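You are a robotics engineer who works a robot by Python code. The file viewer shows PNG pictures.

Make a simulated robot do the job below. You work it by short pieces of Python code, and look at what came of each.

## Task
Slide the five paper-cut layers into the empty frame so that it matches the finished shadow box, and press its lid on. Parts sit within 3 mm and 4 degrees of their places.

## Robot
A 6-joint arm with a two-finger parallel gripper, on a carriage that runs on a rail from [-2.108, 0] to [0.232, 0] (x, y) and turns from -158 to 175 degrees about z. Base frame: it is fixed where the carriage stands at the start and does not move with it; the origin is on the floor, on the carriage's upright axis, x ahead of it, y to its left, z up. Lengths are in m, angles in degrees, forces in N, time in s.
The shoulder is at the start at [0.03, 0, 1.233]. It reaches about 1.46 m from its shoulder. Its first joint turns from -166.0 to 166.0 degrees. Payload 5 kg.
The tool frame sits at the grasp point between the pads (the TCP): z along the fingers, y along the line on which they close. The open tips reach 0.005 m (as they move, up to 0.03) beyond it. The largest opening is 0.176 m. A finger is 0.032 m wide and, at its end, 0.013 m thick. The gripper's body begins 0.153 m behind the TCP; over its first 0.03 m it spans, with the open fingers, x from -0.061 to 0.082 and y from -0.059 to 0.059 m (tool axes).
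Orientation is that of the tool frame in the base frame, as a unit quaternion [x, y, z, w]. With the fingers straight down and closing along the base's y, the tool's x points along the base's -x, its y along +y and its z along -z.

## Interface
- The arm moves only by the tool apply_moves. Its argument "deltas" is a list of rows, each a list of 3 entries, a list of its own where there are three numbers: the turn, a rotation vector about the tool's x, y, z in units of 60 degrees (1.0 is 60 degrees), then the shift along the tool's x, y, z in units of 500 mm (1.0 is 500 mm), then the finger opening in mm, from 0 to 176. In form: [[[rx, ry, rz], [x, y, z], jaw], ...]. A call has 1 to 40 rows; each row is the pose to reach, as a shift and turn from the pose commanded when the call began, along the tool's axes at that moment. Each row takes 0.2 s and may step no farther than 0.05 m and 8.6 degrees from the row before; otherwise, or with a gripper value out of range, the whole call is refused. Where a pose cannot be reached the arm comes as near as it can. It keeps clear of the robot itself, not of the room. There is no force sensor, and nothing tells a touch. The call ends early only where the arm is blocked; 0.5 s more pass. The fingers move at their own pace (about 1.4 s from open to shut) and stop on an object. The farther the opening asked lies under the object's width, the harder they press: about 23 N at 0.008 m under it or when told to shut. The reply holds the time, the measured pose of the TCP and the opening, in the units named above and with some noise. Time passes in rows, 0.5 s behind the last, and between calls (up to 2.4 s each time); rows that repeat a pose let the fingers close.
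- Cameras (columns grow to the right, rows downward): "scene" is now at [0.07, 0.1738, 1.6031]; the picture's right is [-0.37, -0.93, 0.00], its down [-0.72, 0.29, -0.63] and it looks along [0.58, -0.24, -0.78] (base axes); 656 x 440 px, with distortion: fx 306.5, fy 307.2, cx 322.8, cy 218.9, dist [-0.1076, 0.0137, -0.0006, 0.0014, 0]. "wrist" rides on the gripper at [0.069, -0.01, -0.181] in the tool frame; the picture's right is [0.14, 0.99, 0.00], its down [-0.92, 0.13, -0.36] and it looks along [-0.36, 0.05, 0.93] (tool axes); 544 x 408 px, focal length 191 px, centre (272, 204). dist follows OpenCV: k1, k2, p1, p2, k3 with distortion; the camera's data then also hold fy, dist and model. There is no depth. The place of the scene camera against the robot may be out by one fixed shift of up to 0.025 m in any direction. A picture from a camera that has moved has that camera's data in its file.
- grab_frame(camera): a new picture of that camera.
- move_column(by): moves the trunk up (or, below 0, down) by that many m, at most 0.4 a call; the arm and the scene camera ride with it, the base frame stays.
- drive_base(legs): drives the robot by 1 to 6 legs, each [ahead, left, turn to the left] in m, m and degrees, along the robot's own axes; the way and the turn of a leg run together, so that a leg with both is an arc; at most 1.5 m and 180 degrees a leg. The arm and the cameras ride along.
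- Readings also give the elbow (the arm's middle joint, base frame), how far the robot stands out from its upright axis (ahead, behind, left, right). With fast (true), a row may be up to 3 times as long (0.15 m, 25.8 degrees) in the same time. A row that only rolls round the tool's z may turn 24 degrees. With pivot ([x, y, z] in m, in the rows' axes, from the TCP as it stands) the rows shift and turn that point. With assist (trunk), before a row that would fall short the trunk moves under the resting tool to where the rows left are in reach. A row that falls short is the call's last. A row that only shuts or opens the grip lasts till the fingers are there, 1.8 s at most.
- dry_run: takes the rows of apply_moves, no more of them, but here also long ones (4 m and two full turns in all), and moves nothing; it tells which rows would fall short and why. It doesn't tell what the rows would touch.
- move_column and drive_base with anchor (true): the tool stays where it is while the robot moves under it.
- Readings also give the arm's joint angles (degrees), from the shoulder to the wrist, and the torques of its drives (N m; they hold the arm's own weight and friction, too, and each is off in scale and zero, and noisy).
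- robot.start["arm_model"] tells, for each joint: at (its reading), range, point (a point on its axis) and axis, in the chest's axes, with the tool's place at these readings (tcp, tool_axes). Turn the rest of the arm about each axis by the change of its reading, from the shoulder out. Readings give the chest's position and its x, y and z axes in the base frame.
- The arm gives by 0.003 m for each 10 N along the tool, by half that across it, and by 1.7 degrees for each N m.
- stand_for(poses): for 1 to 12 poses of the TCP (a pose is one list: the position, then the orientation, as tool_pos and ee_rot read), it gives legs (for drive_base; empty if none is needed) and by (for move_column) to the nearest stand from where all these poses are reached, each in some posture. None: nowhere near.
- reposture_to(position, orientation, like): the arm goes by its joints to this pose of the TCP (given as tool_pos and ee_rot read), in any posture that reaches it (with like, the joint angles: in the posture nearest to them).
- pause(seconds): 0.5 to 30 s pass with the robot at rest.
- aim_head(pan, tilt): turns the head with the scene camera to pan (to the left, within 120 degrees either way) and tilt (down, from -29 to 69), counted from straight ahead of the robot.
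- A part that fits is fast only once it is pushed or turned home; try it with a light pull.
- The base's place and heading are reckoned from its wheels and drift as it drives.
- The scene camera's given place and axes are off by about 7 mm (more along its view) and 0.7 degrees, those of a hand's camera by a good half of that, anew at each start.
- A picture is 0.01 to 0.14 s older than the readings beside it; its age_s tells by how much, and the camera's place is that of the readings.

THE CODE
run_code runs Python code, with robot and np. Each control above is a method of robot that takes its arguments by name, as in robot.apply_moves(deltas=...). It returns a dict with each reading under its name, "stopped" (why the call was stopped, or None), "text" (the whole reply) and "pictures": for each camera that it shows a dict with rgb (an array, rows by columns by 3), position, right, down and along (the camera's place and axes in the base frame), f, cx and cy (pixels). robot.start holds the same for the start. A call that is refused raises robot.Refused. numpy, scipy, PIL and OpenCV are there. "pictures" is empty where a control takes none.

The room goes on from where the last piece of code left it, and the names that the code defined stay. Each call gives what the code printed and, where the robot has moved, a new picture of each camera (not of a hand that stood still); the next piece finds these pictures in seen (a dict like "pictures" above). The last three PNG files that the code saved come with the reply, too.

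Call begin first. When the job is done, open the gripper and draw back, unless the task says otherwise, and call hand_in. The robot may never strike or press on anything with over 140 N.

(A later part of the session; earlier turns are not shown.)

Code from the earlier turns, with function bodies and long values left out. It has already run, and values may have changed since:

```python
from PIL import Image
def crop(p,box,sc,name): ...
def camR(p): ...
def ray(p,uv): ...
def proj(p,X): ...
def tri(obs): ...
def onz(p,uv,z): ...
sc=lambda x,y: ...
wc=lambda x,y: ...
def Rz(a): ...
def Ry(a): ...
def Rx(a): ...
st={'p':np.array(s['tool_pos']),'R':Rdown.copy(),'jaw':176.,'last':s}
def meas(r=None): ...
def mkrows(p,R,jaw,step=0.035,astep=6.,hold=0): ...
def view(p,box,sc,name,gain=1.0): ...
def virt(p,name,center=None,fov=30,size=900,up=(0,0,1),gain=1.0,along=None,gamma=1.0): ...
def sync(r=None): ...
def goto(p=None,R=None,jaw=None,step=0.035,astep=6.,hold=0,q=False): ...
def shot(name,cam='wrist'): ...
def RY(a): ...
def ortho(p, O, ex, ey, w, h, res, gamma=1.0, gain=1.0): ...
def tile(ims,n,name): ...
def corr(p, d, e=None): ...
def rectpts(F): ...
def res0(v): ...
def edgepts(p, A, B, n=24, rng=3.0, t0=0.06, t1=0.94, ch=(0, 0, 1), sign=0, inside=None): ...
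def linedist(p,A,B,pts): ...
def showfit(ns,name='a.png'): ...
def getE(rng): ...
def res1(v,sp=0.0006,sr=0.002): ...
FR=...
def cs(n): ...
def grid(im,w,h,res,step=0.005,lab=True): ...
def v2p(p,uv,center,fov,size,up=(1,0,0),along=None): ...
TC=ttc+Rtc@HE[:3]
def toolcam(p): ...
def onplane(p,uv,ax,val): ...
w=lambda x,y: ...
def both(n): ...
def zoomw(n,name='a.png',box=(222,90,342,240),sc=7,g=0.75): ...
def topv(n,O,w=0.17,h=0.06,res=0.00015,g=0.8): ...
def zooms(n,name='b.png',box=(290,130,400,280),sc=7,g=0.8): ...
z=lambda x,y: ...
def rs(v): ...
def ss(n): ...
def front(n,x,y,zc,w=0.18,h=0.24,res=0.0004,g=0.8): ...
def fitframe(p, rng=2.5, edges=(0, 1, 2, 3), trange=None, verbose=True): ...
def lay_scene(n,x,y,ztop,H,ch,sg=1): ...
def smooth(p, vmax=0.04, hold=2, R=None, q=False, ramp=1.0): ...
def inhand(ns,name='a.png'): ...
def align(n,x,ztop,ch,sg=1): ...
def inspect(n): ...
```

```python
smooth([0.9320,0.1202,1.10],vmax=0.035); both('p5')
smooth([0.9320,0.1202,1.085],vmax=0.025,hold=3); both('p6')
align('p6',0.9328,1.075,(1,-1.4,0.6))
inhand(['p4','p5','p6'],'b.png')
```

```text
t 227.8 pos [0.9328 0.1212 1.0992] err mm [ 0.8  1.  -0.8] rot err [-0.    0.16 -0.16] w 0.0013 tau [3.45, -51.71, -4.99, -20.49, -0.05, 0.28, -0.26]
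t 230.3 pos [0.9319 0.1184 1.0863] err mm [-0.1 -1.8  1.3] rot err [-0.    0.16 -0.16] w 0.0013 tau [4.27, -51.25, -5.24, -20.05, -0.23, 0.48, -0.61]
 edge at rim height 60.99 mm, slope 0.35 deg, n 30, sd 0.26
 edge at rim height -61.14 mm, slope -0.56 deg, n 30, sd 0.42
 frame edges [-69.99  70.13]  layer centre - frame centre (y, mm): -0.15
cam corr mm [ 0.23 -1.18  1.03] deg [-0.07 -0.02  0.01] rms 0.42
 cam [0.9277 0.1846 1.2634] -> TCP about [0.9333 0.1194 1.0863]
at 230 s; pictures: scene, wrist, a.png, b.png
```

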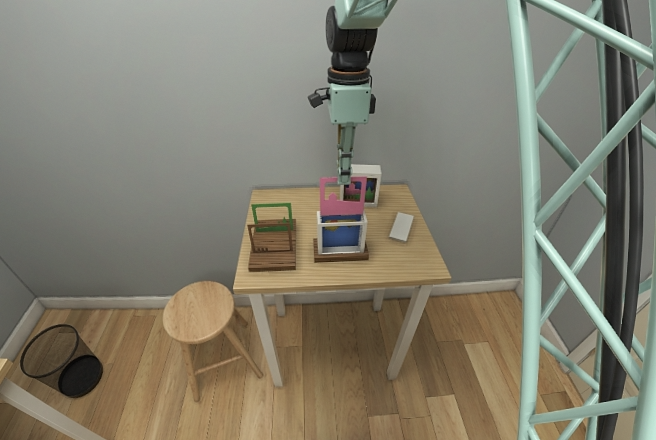

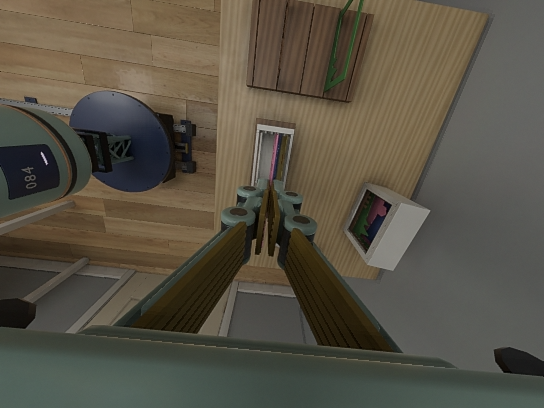

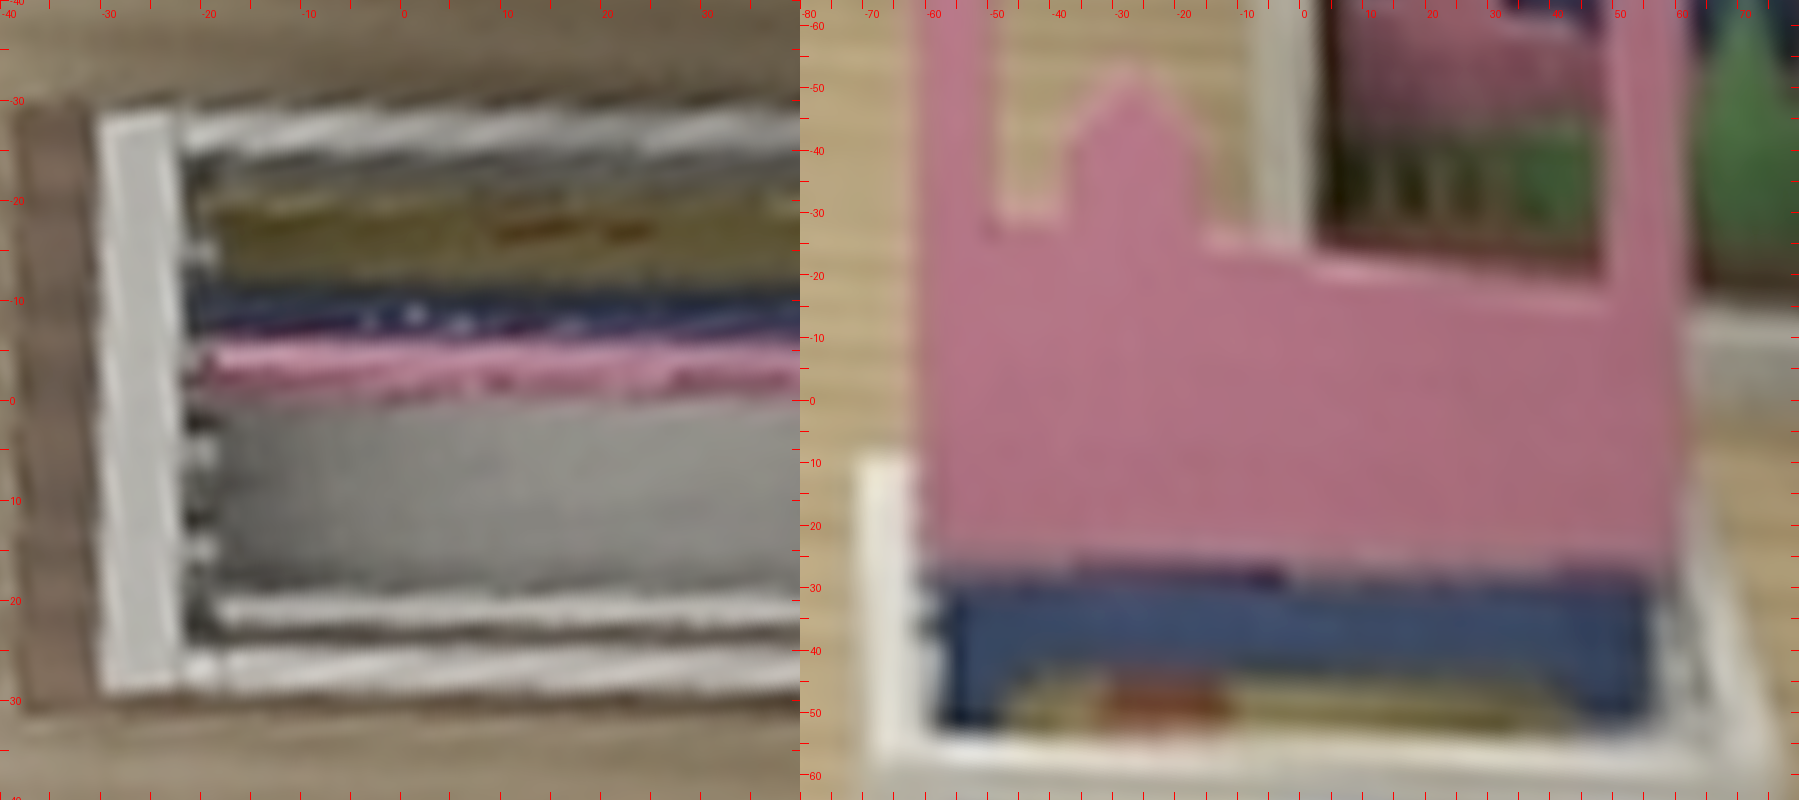

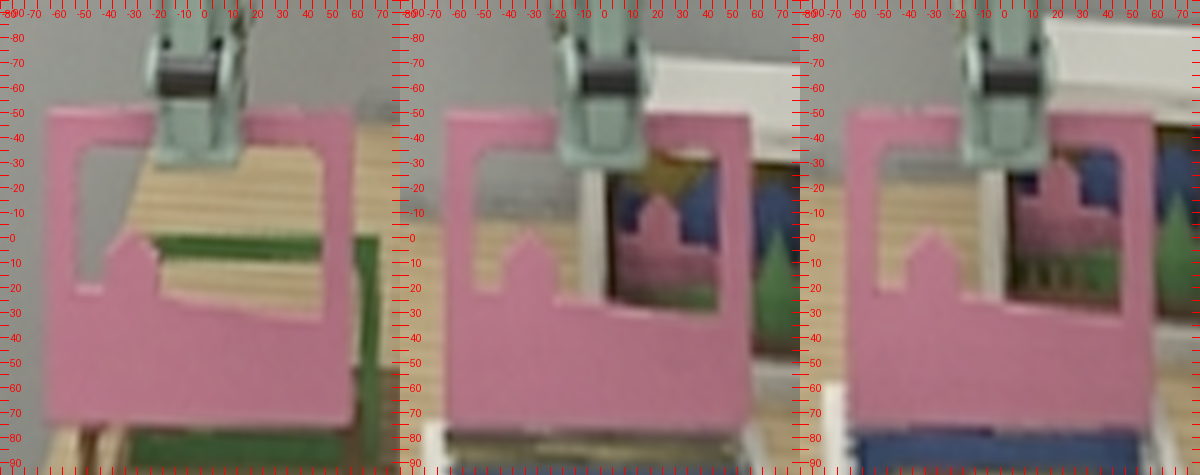

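```python
smooth(st['p']+[-0.0008,0.0003,0],hold=2)
smooth(st['p']+[0,0,-0.022],vmax=0.015); both('p7')
inhand(['p6','p7'])
tile([zoomw(n,None,(245,110,305,215),8) for n in('p6','p7')],2,'b.png')
```

```text
t 232.0 pos [0.9309 0.1207 1.0854] err mm [-0.3  0.2  0.4] rot err [-0.    0.16 -0.16] w 0.0013 tau [4.0, -52.61, -4.86, -19.55, 0.07, 0.26, -0.52]
t 235.1 pos [0.9318 0.1196 1.0635] err mm [ 0.6 -0.9  0.5] rot err [ 0.    0.   -0.16] w 0.0013 tau [4.14, -52.18, -5.72, -18.49, 0.06, 0.37, -0.53]
at 235 s; pictures: scene, wrist, a.png, b.png
```

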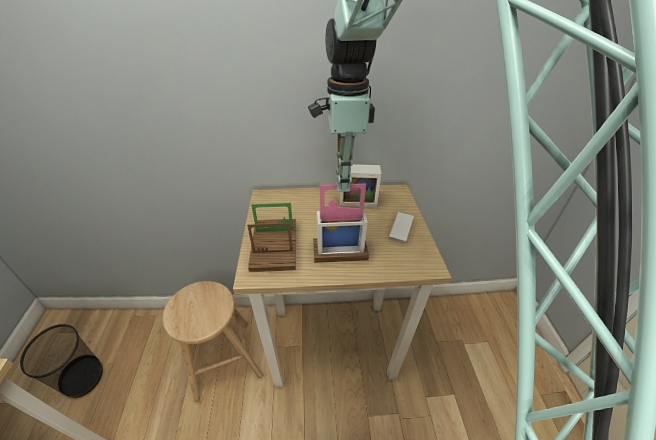

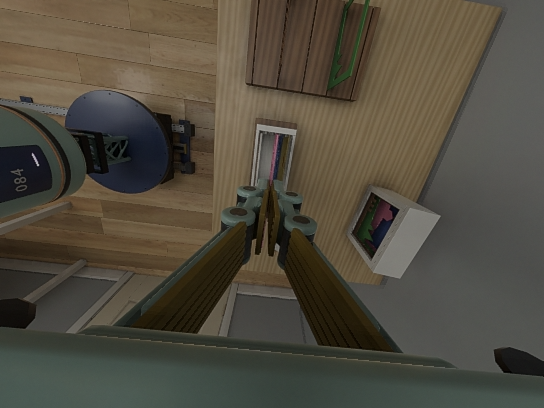

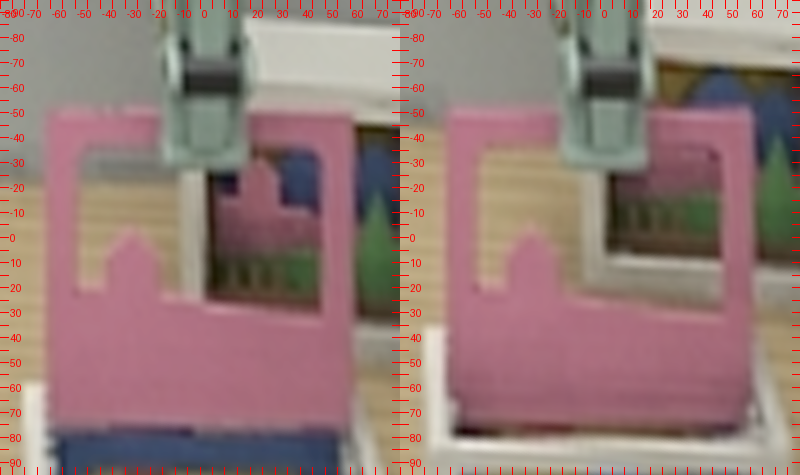

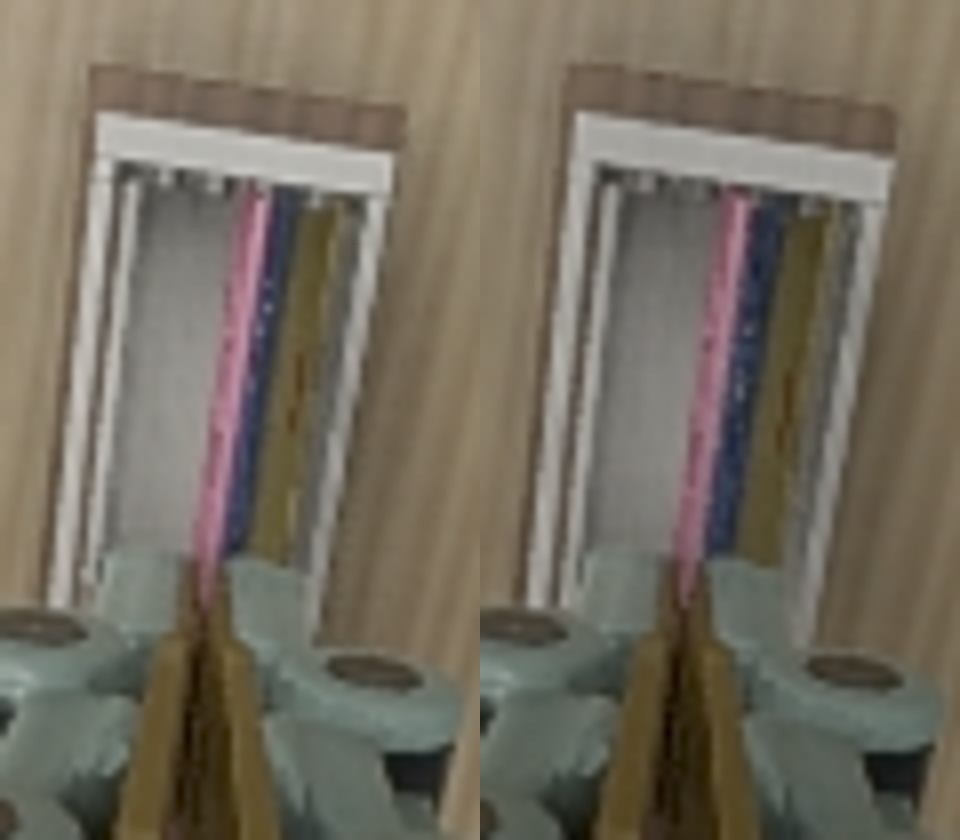

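```python
smooth([st['p'][0]+0.0006,st['p'][1],0.969],vmax=0.025); both('p8')
goto(jaw=12,hold=2)
goto(st['p']+[0,0,0.025],step=0.01)
inspect('p9')
tile([front(n,0.9328,0.1203,0.90,h=0.2) for n in('p8','p9')],2,'b.png')
goto([1.0212,0.3296,1.0],jaw=20,hold=2)
goto([1.0212,0.3296,0.962],hold=3); both('e0')
Image.fromarray(topv('e0',[1.0212,0.3296,0.9313])).save('c.png')
```

```text
t 240.4 pos [0.9306 0.121  0.9685] err mm [-1.2  0.5 -0.5] rot err [-0.    0.16 -0.16] w 0.0013 tau [3.71, -55.31, -5.66, -17.21, 0.01, 0.34, -0.45]
t 241.6 pos [0.9306 0.121  0.9685] err mm [-1.2  0.5 -0.5] rot err [ 0.    0.   -0.16] w 0.012 q [-9.5, 33.4, 0.0, 106.5, 0.0, 40.1, 99.5]
t 242.6 pos [0.9309 0.1203 0.9949] err mm [-0.9 -0.2  0.9] rot err [ 0.    0.   -0.16] w 0.012 q [-9.5, 31.8, 0.0, 105.7, 0.0, 42.5, 99.5]
t 243.8 pos [0.925  0.0549 0.9937] err mm [ 0.  -0.1 -1.3] rot err [-0.08 -0.08 -0.  ] w 0.0801 q [-4.5, 30.9, 0.0, 107.6, -0.1, 41.4, 94.5]
cam corr mm [-0.16  1.09  0.96] deg [0.04 0.02 0.13] rms 0.43
TCP by camera minus tracked [ 1.1787  0.0768 -1.6097]
t 246.4 pos [1.0211 0.3303 0.9994] err mm [-0.1  0.7 -0.6] rot err [ 0.08  0.08 -0.08] w 0.02 q [-22.2, 41.9, 0.0, 83.6, 0.1, 54.6, 112.2]
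t 247.4 pos [1.0206 0.33   0.9616] err mm [-0.6  0.4 -0.4] rot err [ 0.08  0.08 -0.08] w 0.02 q [-22.2, 43.7, 0.0, 85.1, 0.1, 51.4, 112.2]
at 247 s; pictures: scene, wrist, a.png, b.png, c.png
```

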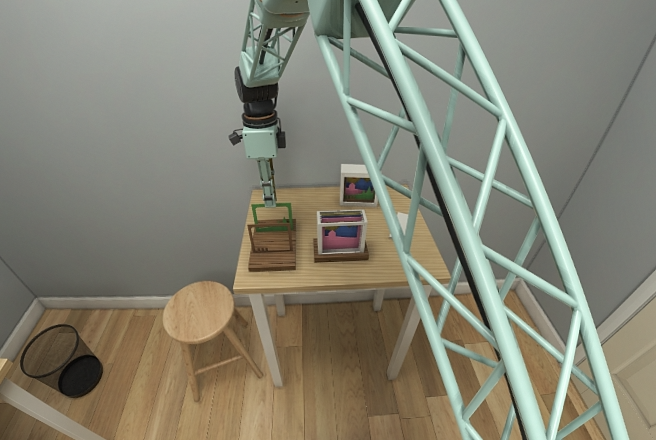

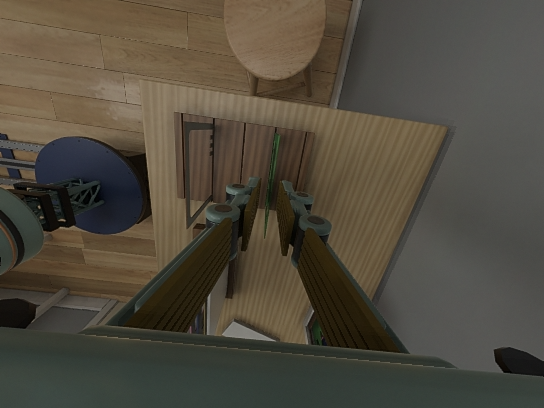

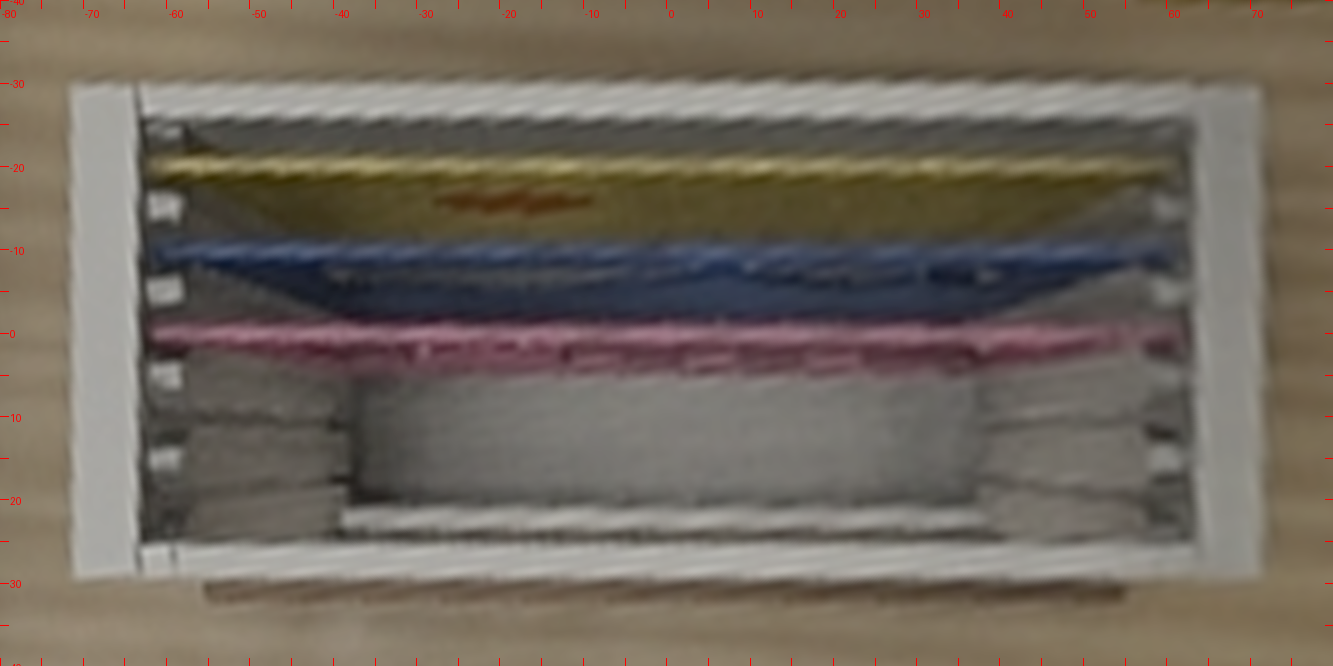

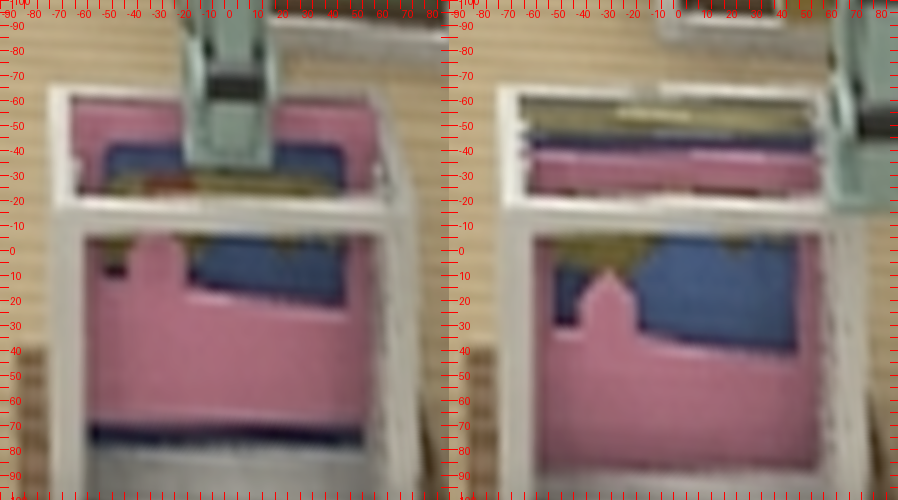

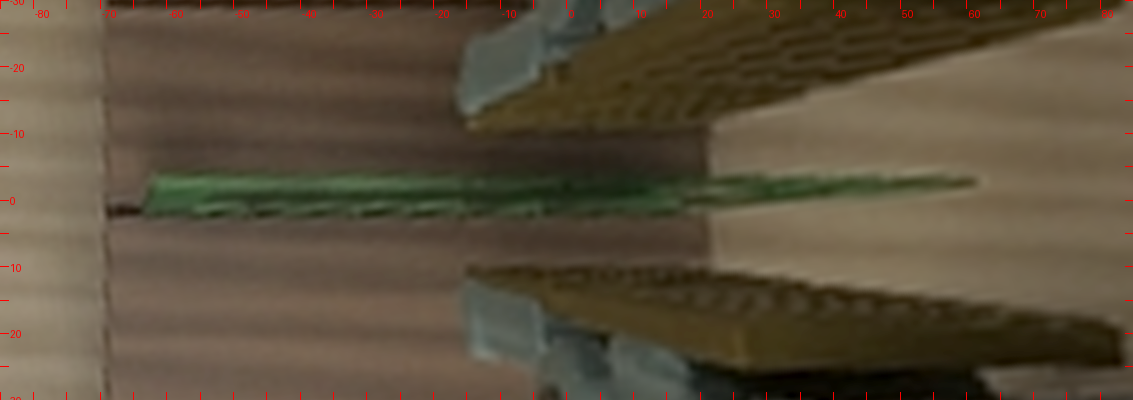

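```python
goto([1.0214,0.3296,0.9415],step=0.012,hold=3); both('e1')
goto(jaw=0,hold=4); both('e2')
smooth([1.0214,0.3296,0.985],vmax=0.025); both('e3')
smooth([1.0214,0.3296,1.10],vmax=0.025); both('e4')
inhand(['e2','e3','e4'])
tile([zoomw(n,None,(255,120,295,215),9) for n in('e2','e3','e4')],3,'b.png')
```

```text
t 248.5 pos [1.0205 0.3292 0.9403] err mm [-0.9 -0.4 -1.2] rot err [ 0.08  0.08 -0.08] w 0.02 q [-22.1, 44.7, 0.0, 85.7, 0.1, 49.7, 112.1]
t 250.1 pos [1.0205 0.3292 0.9403] err mm [-0.9 -0.4 -1.2] rot err [ 0.08  0.08 -0.08] w 0.0012 q [-22.1, 44.7, 0.0, 85.7, 0.1, 49.7, 112.1]
t 253.4 pos [1.0212 0.3299 0.9847] err mm [-0.2  0.3 -0.3] rot err [ 0.08  0.08 -0.08] w 0.0012 tau [3.38, -65.83, -4.87, -19.31, 0.01, 0.25, -0.58]
t 259.7 pos [1.0212 0.3294 1.0994] err mm [-0.2 -0.2 -0.6] rot err [ 0.08  0.08 -0.08] w 0.0012 tau [3.46, -63.61, -5.13, -23.35, 0.01, 0.33, -0.6]
at 260 s; pictures: scene, wrist, a.png, b.png
```

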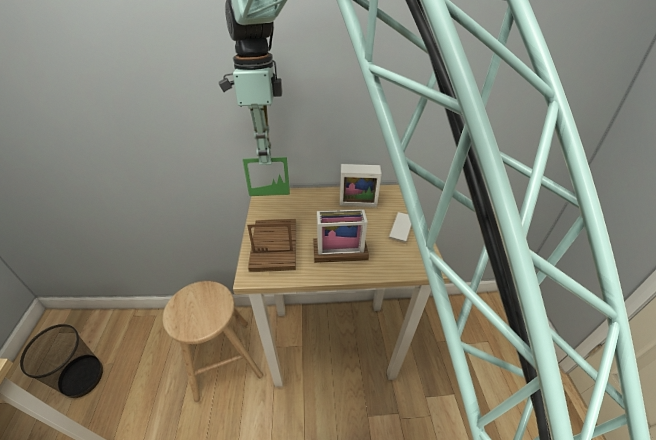

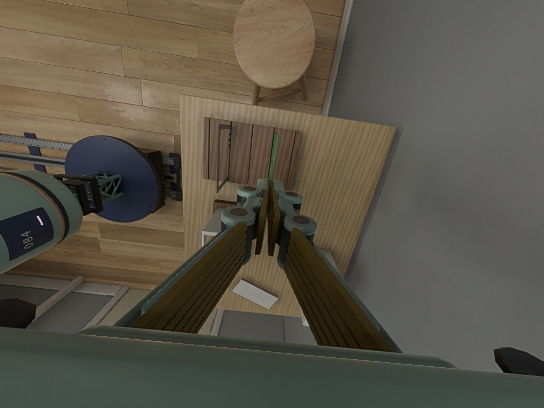

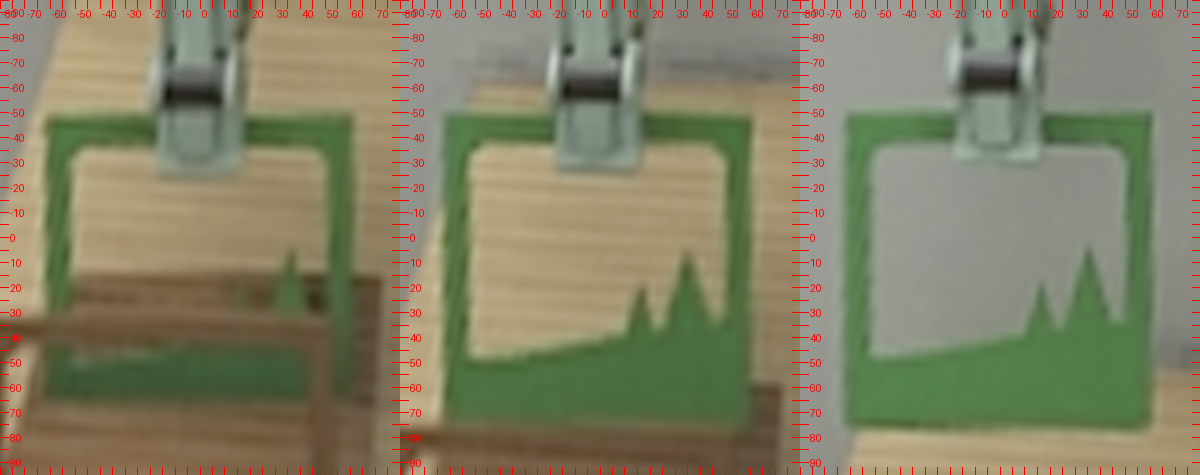

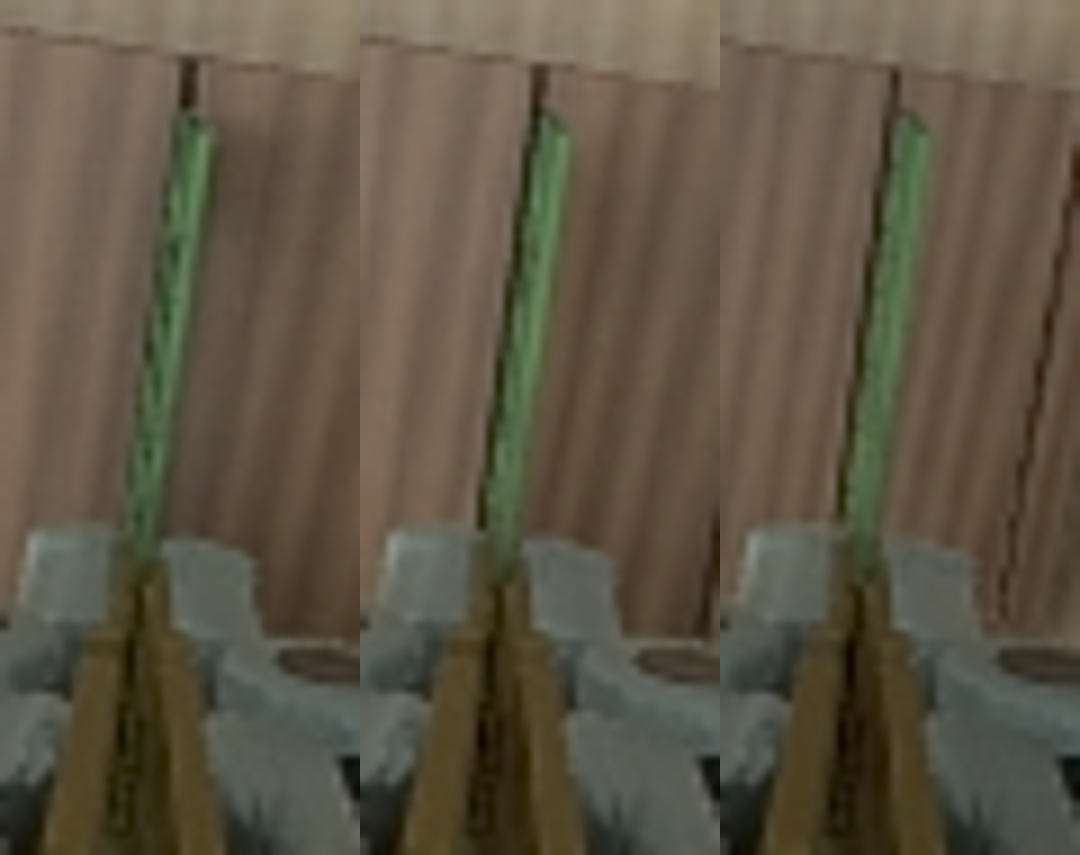

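```python
smooth([0.9214,0.1202,1.10],vmax=0.035); both('e5')
smooth([0.9214,0.1202,1.086],vmax=0.025,hold=3); both('e6')
align('e6',0.9228,1.075,(-1.2,1.2,-0.3))
inhand(['e4','e5','e6'],'b.png')
```

```text
t 269.1 pos [0.9207 0.1201 1.1009] err mm [-0.7 -0.1  0.9] rot err [ 0.08  0.08 -0.08] w 0.0012 tau [3.62, -50.01, -3.97, -19.91, -0.11, 0.25, -0.64]
t 271.4 pos [0.9204 0.121  1.0864] err mm [-1.   0.8  0.4] rot err [ 0.08  0.08 -0.08] w 0.0012 tau [3.88, -50.69, -5.53, -20.09, 0.04, 0.32, -0.52]
 edge at rim height 62.76 mm, slope -0.30 deg, n 30, sd 0.10
 edge at rim height -61.58 mm, slope 1.28 deg, n 25, sd 0.94
 frame edges [-70.02  69.99]  layer centre - frame centre (y, mm): 0.61
cam corr mm [-0.5  -0.68  0.5 ] deg [-0.05  0.03  0.02] rms 0.4
 cam [0.9169 0.1853 1.2636] -> TCP about [0.9225 0.1201 1.0864]
at 271 s; pictures: scene, wrist, a.png, b.png
```

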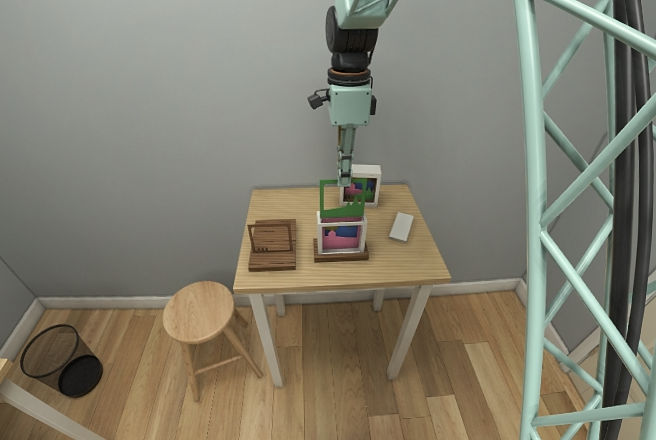

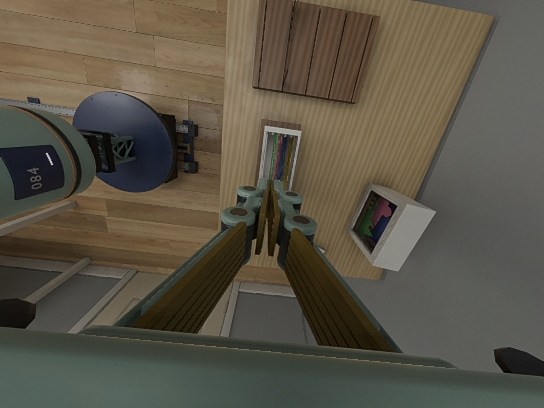

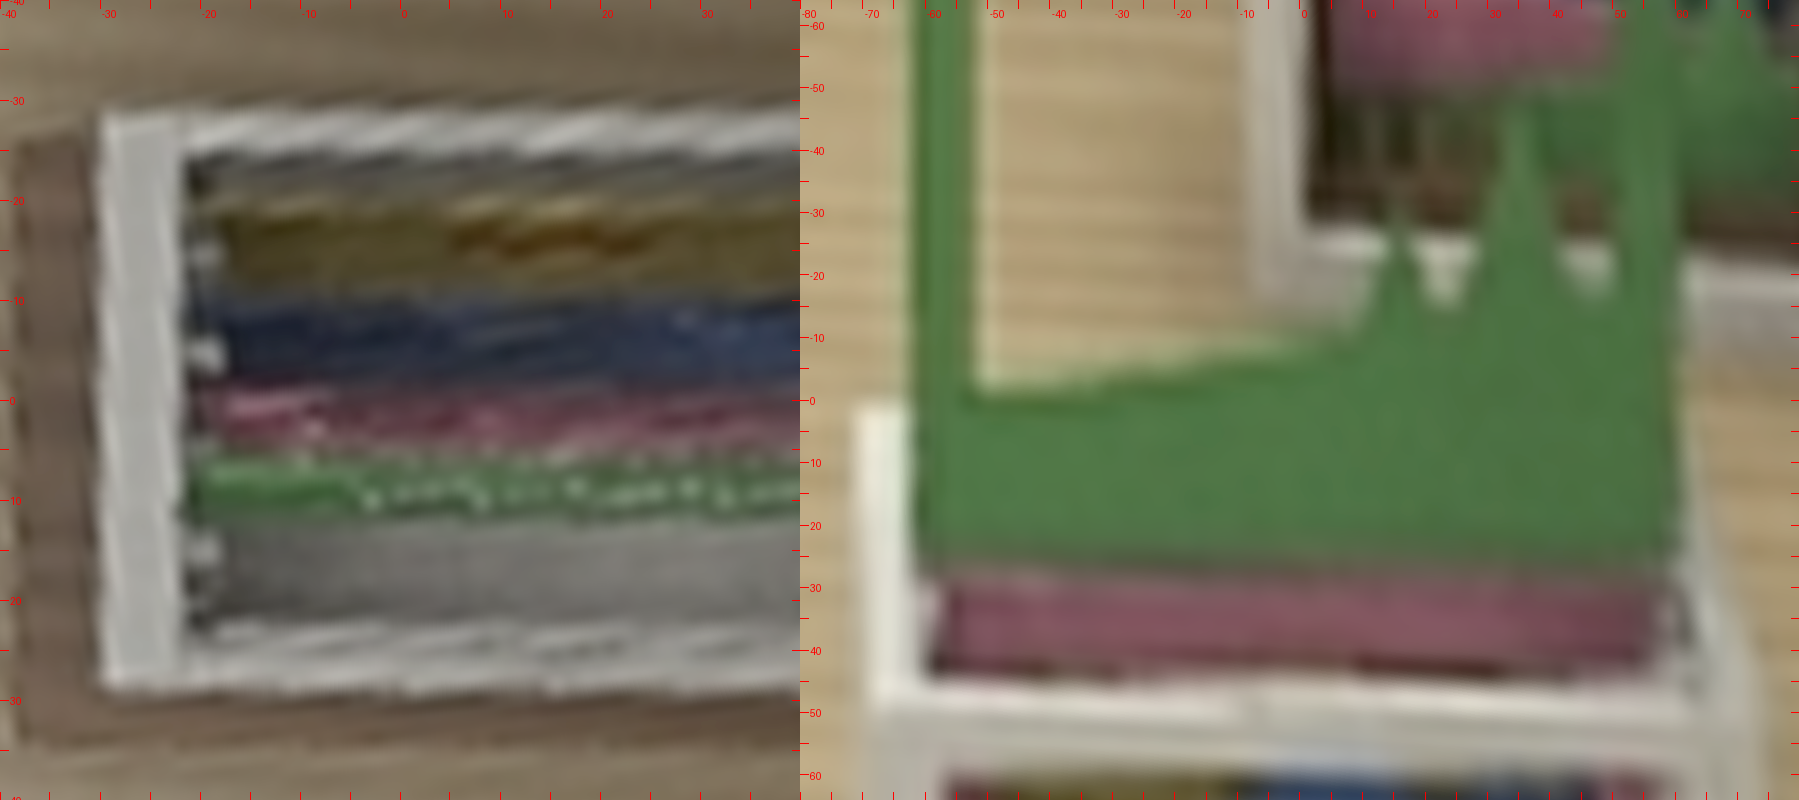

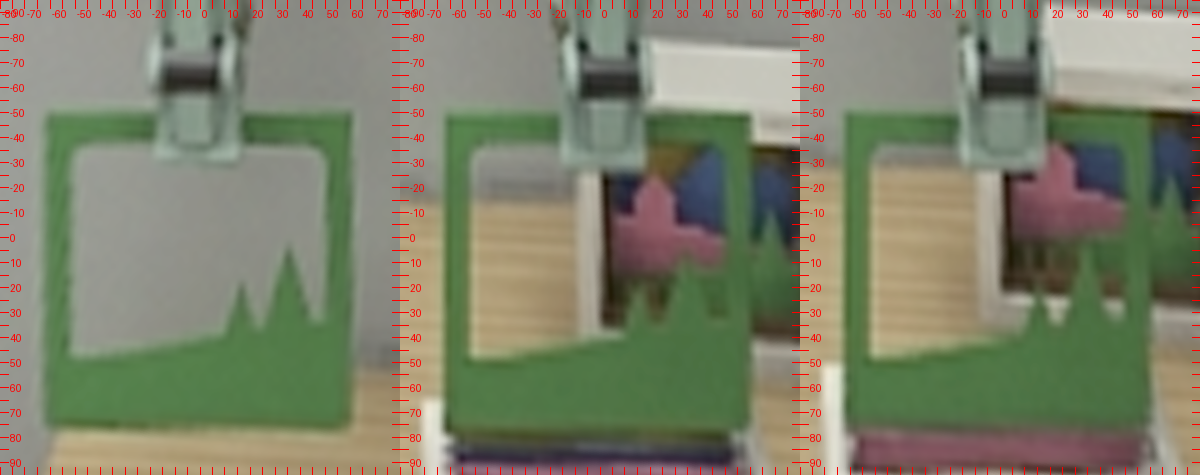

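```python
smooth(st['p']+[0.0007,-0.0008,0],hold=3); both('e7')
align('e7',0.9228,1.075,(-1.2,1.2,-0.3))
```

```text
t 273.3 pos [0.9217 0.1205 1.0863] err mm [-0.4  1.1  0.3] rot err [ 0.08  0.08 -0.08] w 0.0012 tau [3.54, -50.06, -4.87, -20.07, -0.1, 0.24, -0.44]
 edge at rim height 61.61 mm, slope 0.06 deg, n 30, sd 0.17
 edge at rim height -61.19 mm, slope -0.58 deg, n 22, sd 1.25
 frame edges [-70.29  70.06]  layer centre - frame centre (y, mm): 0.32
cam corr mm [-0.32 -0.62  0.69] deg [-0.05  0.02  0.04] rms 0.41
 cam [0.918  0.1848 1.2635] -> TCP about [0.9236 0.1196 1.0863]
at 273 s; pictures: scene, wrist, a.png
```

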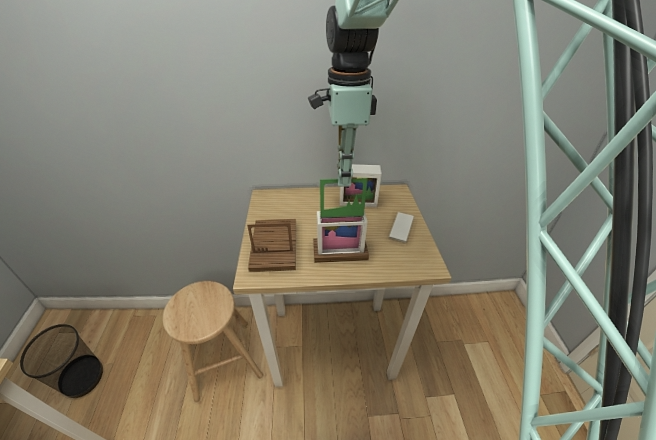

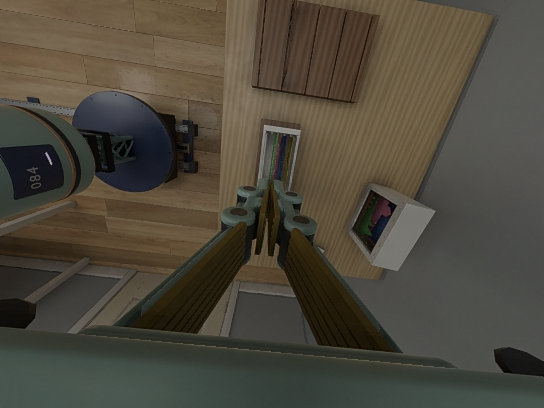

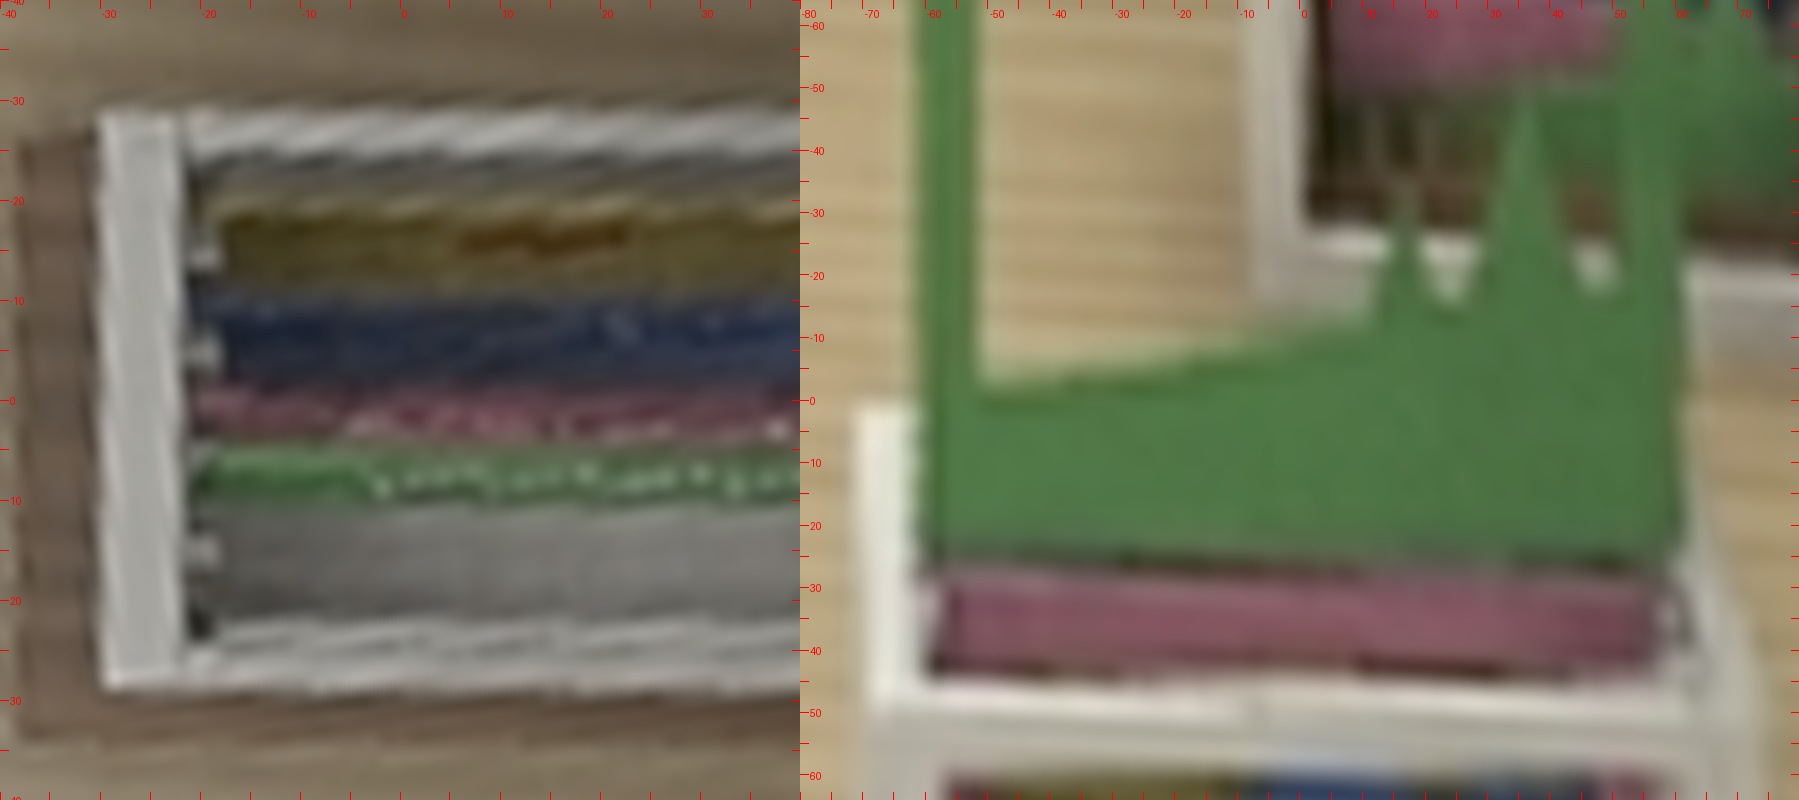

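```python
smooth(st['p']+[0,0,-0.022],vmax=0.015); both('e8')
inhand(['e7','e8'])
tile([zoomw(n,None,(245,110,305,215),8) for n in('e7','e8')],2,'b.png')
```

```text
t 276.4 pos [0.9211 0.1195 1.063 ] err mm [-1.   0.1 -1. ] rot err [ 0.08  0.08 -0.08] w 0.0012 tau [3.63, -51.68, -4.9, -20.54, 0.06, 0.28, -0.56]
at 276 s; pictures: scene, wrist, a.png, b.png
```

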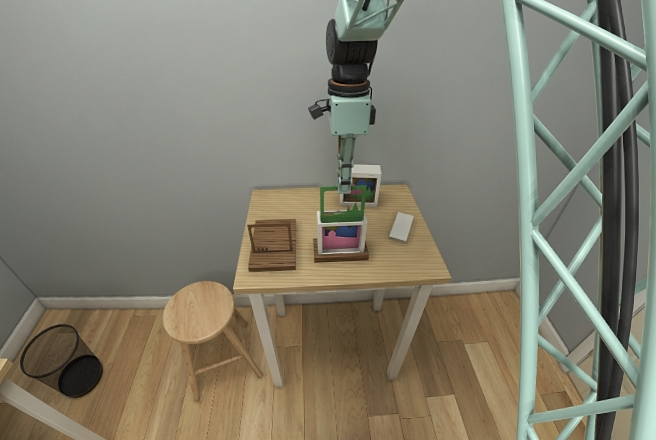

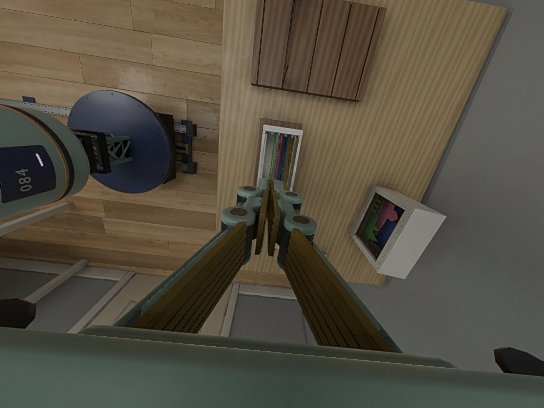

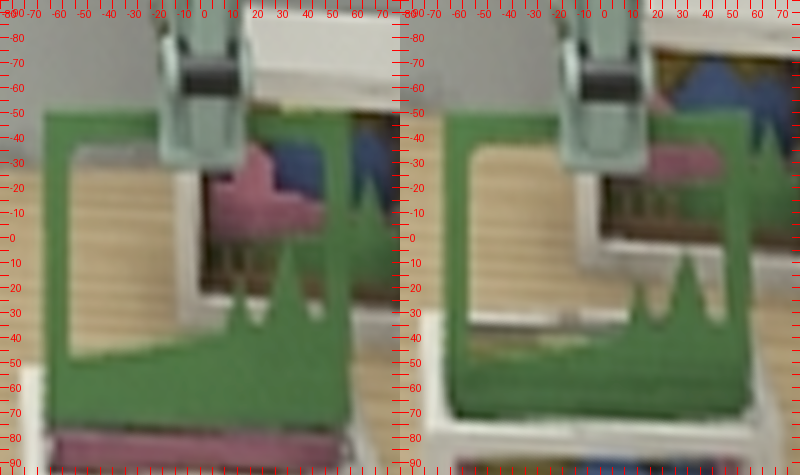

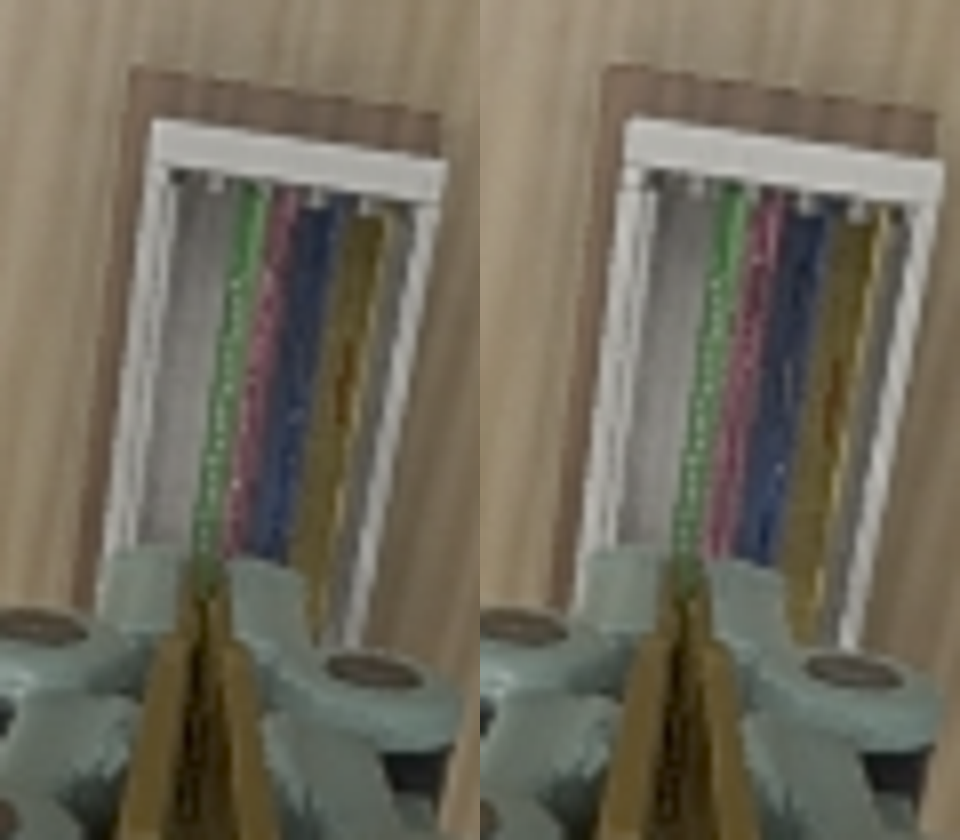

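```python
smooth([st['p'][0],st['p'][1]+0.0003,0.969],vmax=0.025); both('e9')
goto(jaw=12,hold=2)
goto(st['p']+[0,0,0.025],step=0.01)
inspect('e10')
tile([front(n,0.9228,0.1203,0.90,h=0.2) for n in('e9','e10')],2,'b.png')
goto([0.9252,0.3296,1.0],jaw=20,hold=2)
goto([0.9252,0.3296,0.962],hold=3); both('n0')
Image.fromarray(topv('n0',[0.9252,0.3296,0.9313])).save('c.png')
```

```text
t 281.9 pos [0.9217 0.1198 0.9703] err mm [-0.4  0.1  1.3] rot err [ 0.08  0.08 -0.08] w 0.0012 tau [3.82, -54.86, -4.95, -17.41, 0.03, 0.46, -0.57]
t 282.9 pos [0.9219 0.1199 0.969 ] err mm [-0.2  0.2  0. ] rot err [-0.    0.16 -0.08] w 0.0116 q [-9.6, 32.7, 0.0, 107.7, 0.0, 39.8, 99.6]
t 284.0 pos [0.921  0.1196 0.9938] err mm [-1.1 -0.1 -0.2] rot err [ 0.08  0.08 -0.08] w 0.012 q [-9.6, 31.2, 0.0, 107.0, 0.0, 41.9, 99.6]
t 285.1 pos [0.9249 0.0552 0.9956] err mm [-0.1  0.2  0.6] rot err [-0.08  0.08 -0.  ] w 0.0799 q [-4.5, 30.9, 0.0, 107.5, -0.1, 41.7, 94.5]
cam corr mm [-0.16  0.09  0.28] deg [0.   0.01 0.1 ] rms 0.35
TCP by camera minus tracked [ 0.2627  0.5711 -0.4041]
t 287.3 pos [0.9259 0.3297 1.0015] err mm [0.7 0.1 1.5] rot err [-0.24  0.08  0.16] w 0.0197 q [-24.9, 35.3, 0.0, 97.3, -0.2, 47.5, 115.0]
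t 288.3 pos [0.925  0.329  0.9626] err mm [-0.2 -0.6  0.6] rot err [ 0.08  0.08 -0.08] w 0.0197 q [-24.8, 37.4, 0.0, 98.8, 0.1, 43.9, 114.7]
at 288 s; pictures: scene, wrist, a.png, b.png, c.png
```

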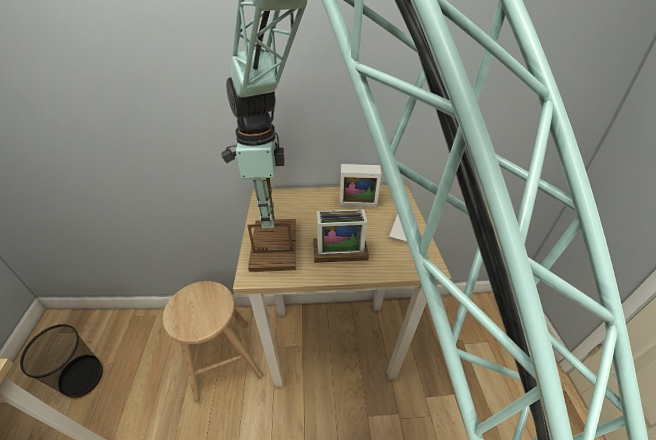

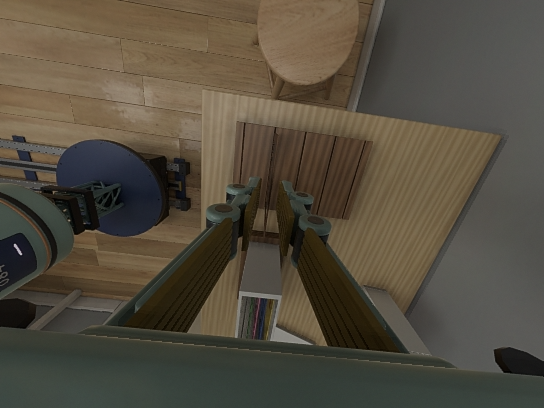

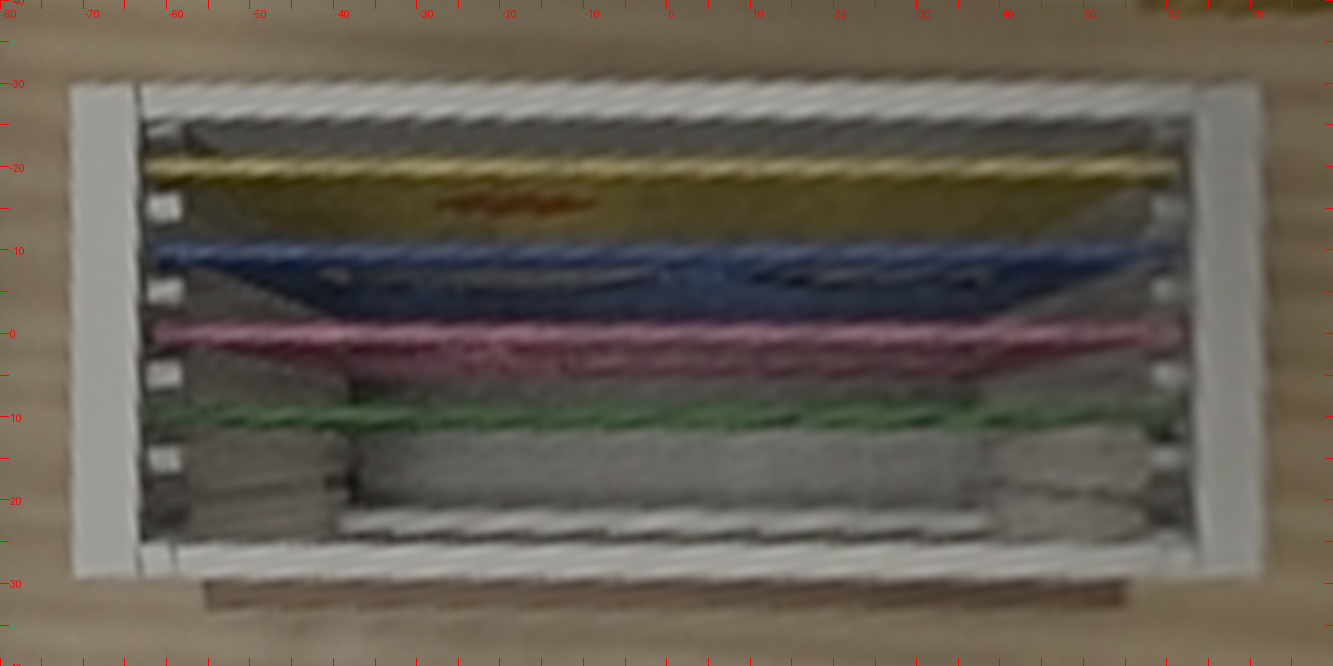

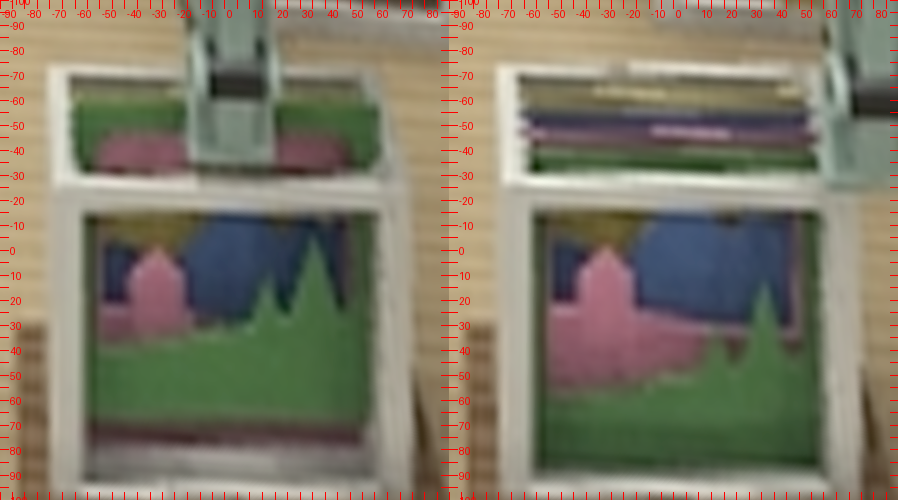

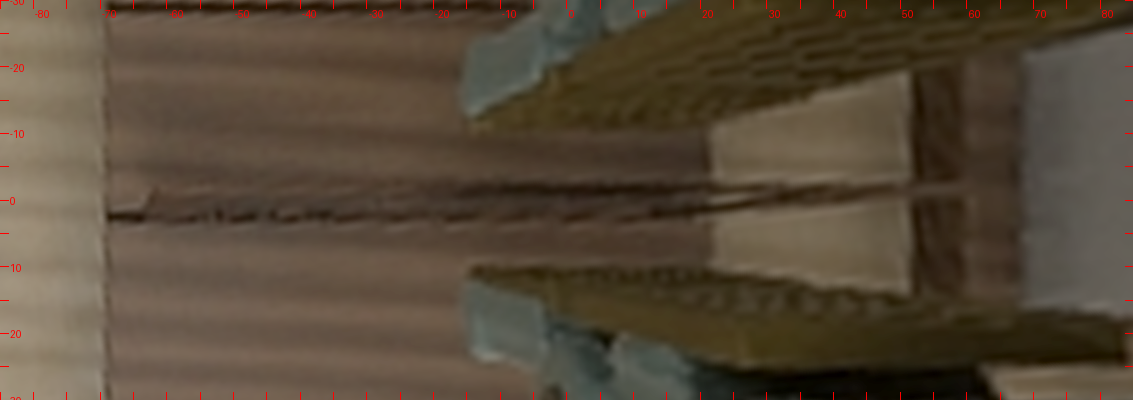

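```python
goto([0.9250,0.3296,0.9428],step=0.012,hold=3); both('n1')
goto(jaw=0,hold=4); both('n2')
smooth([0.9250,0.3296,0.985],vmax=0.025); both('n3')
smooth([0.9250,0.3296,1.102],vmax=0.025); both('n4')
inhand(['n2','n3','n4'])
tile([zoomw(n,None,(255,120,295,215),9) for n in('n2','n3','n4')],3,'b.png')
```

```text
t 289.4 pos [0.9268 0.3295 0.9425] err mm [ 1.8 -0.1 -0.3] rot err [ 0.08  0.08 -0.08] w 0.0197 q [-24.7, 38.6, 0.0, 99.4, 0.1, 42.1, 114.6]
t 290.8 pos [0.9268 0.3295 0.9425] err mm [ 1.8 -0.1 -0.3] rot err [ 0.08  0.08 -0.  ] w 0.0011 q [-24.7, 38.6, 0.0, 99.4, 0.1, 42.1, 114.6]
t 294.1 pos [0.9239 0.3301 0.9848] err mm [-1.1  0.5 -0.2] rot err [ 0.08  0.08 -0.08] w 0.0011 tau [2.94, -59.12, -4.85, -19.04, -0.17, 0.18, -0.49]
t 300.4 pos [0.9248 0.3294 1.101 ] err mm [-0.2 -0.2 -1. ] rot err [ 0.08  0.08 -0.08] w 0.0011 tau [2.66, -55.14, -5.37, -21.69, -0.1, 0.45, -0.65]
at 300 s; pictures: scene, wrist, a.png, b.png
```

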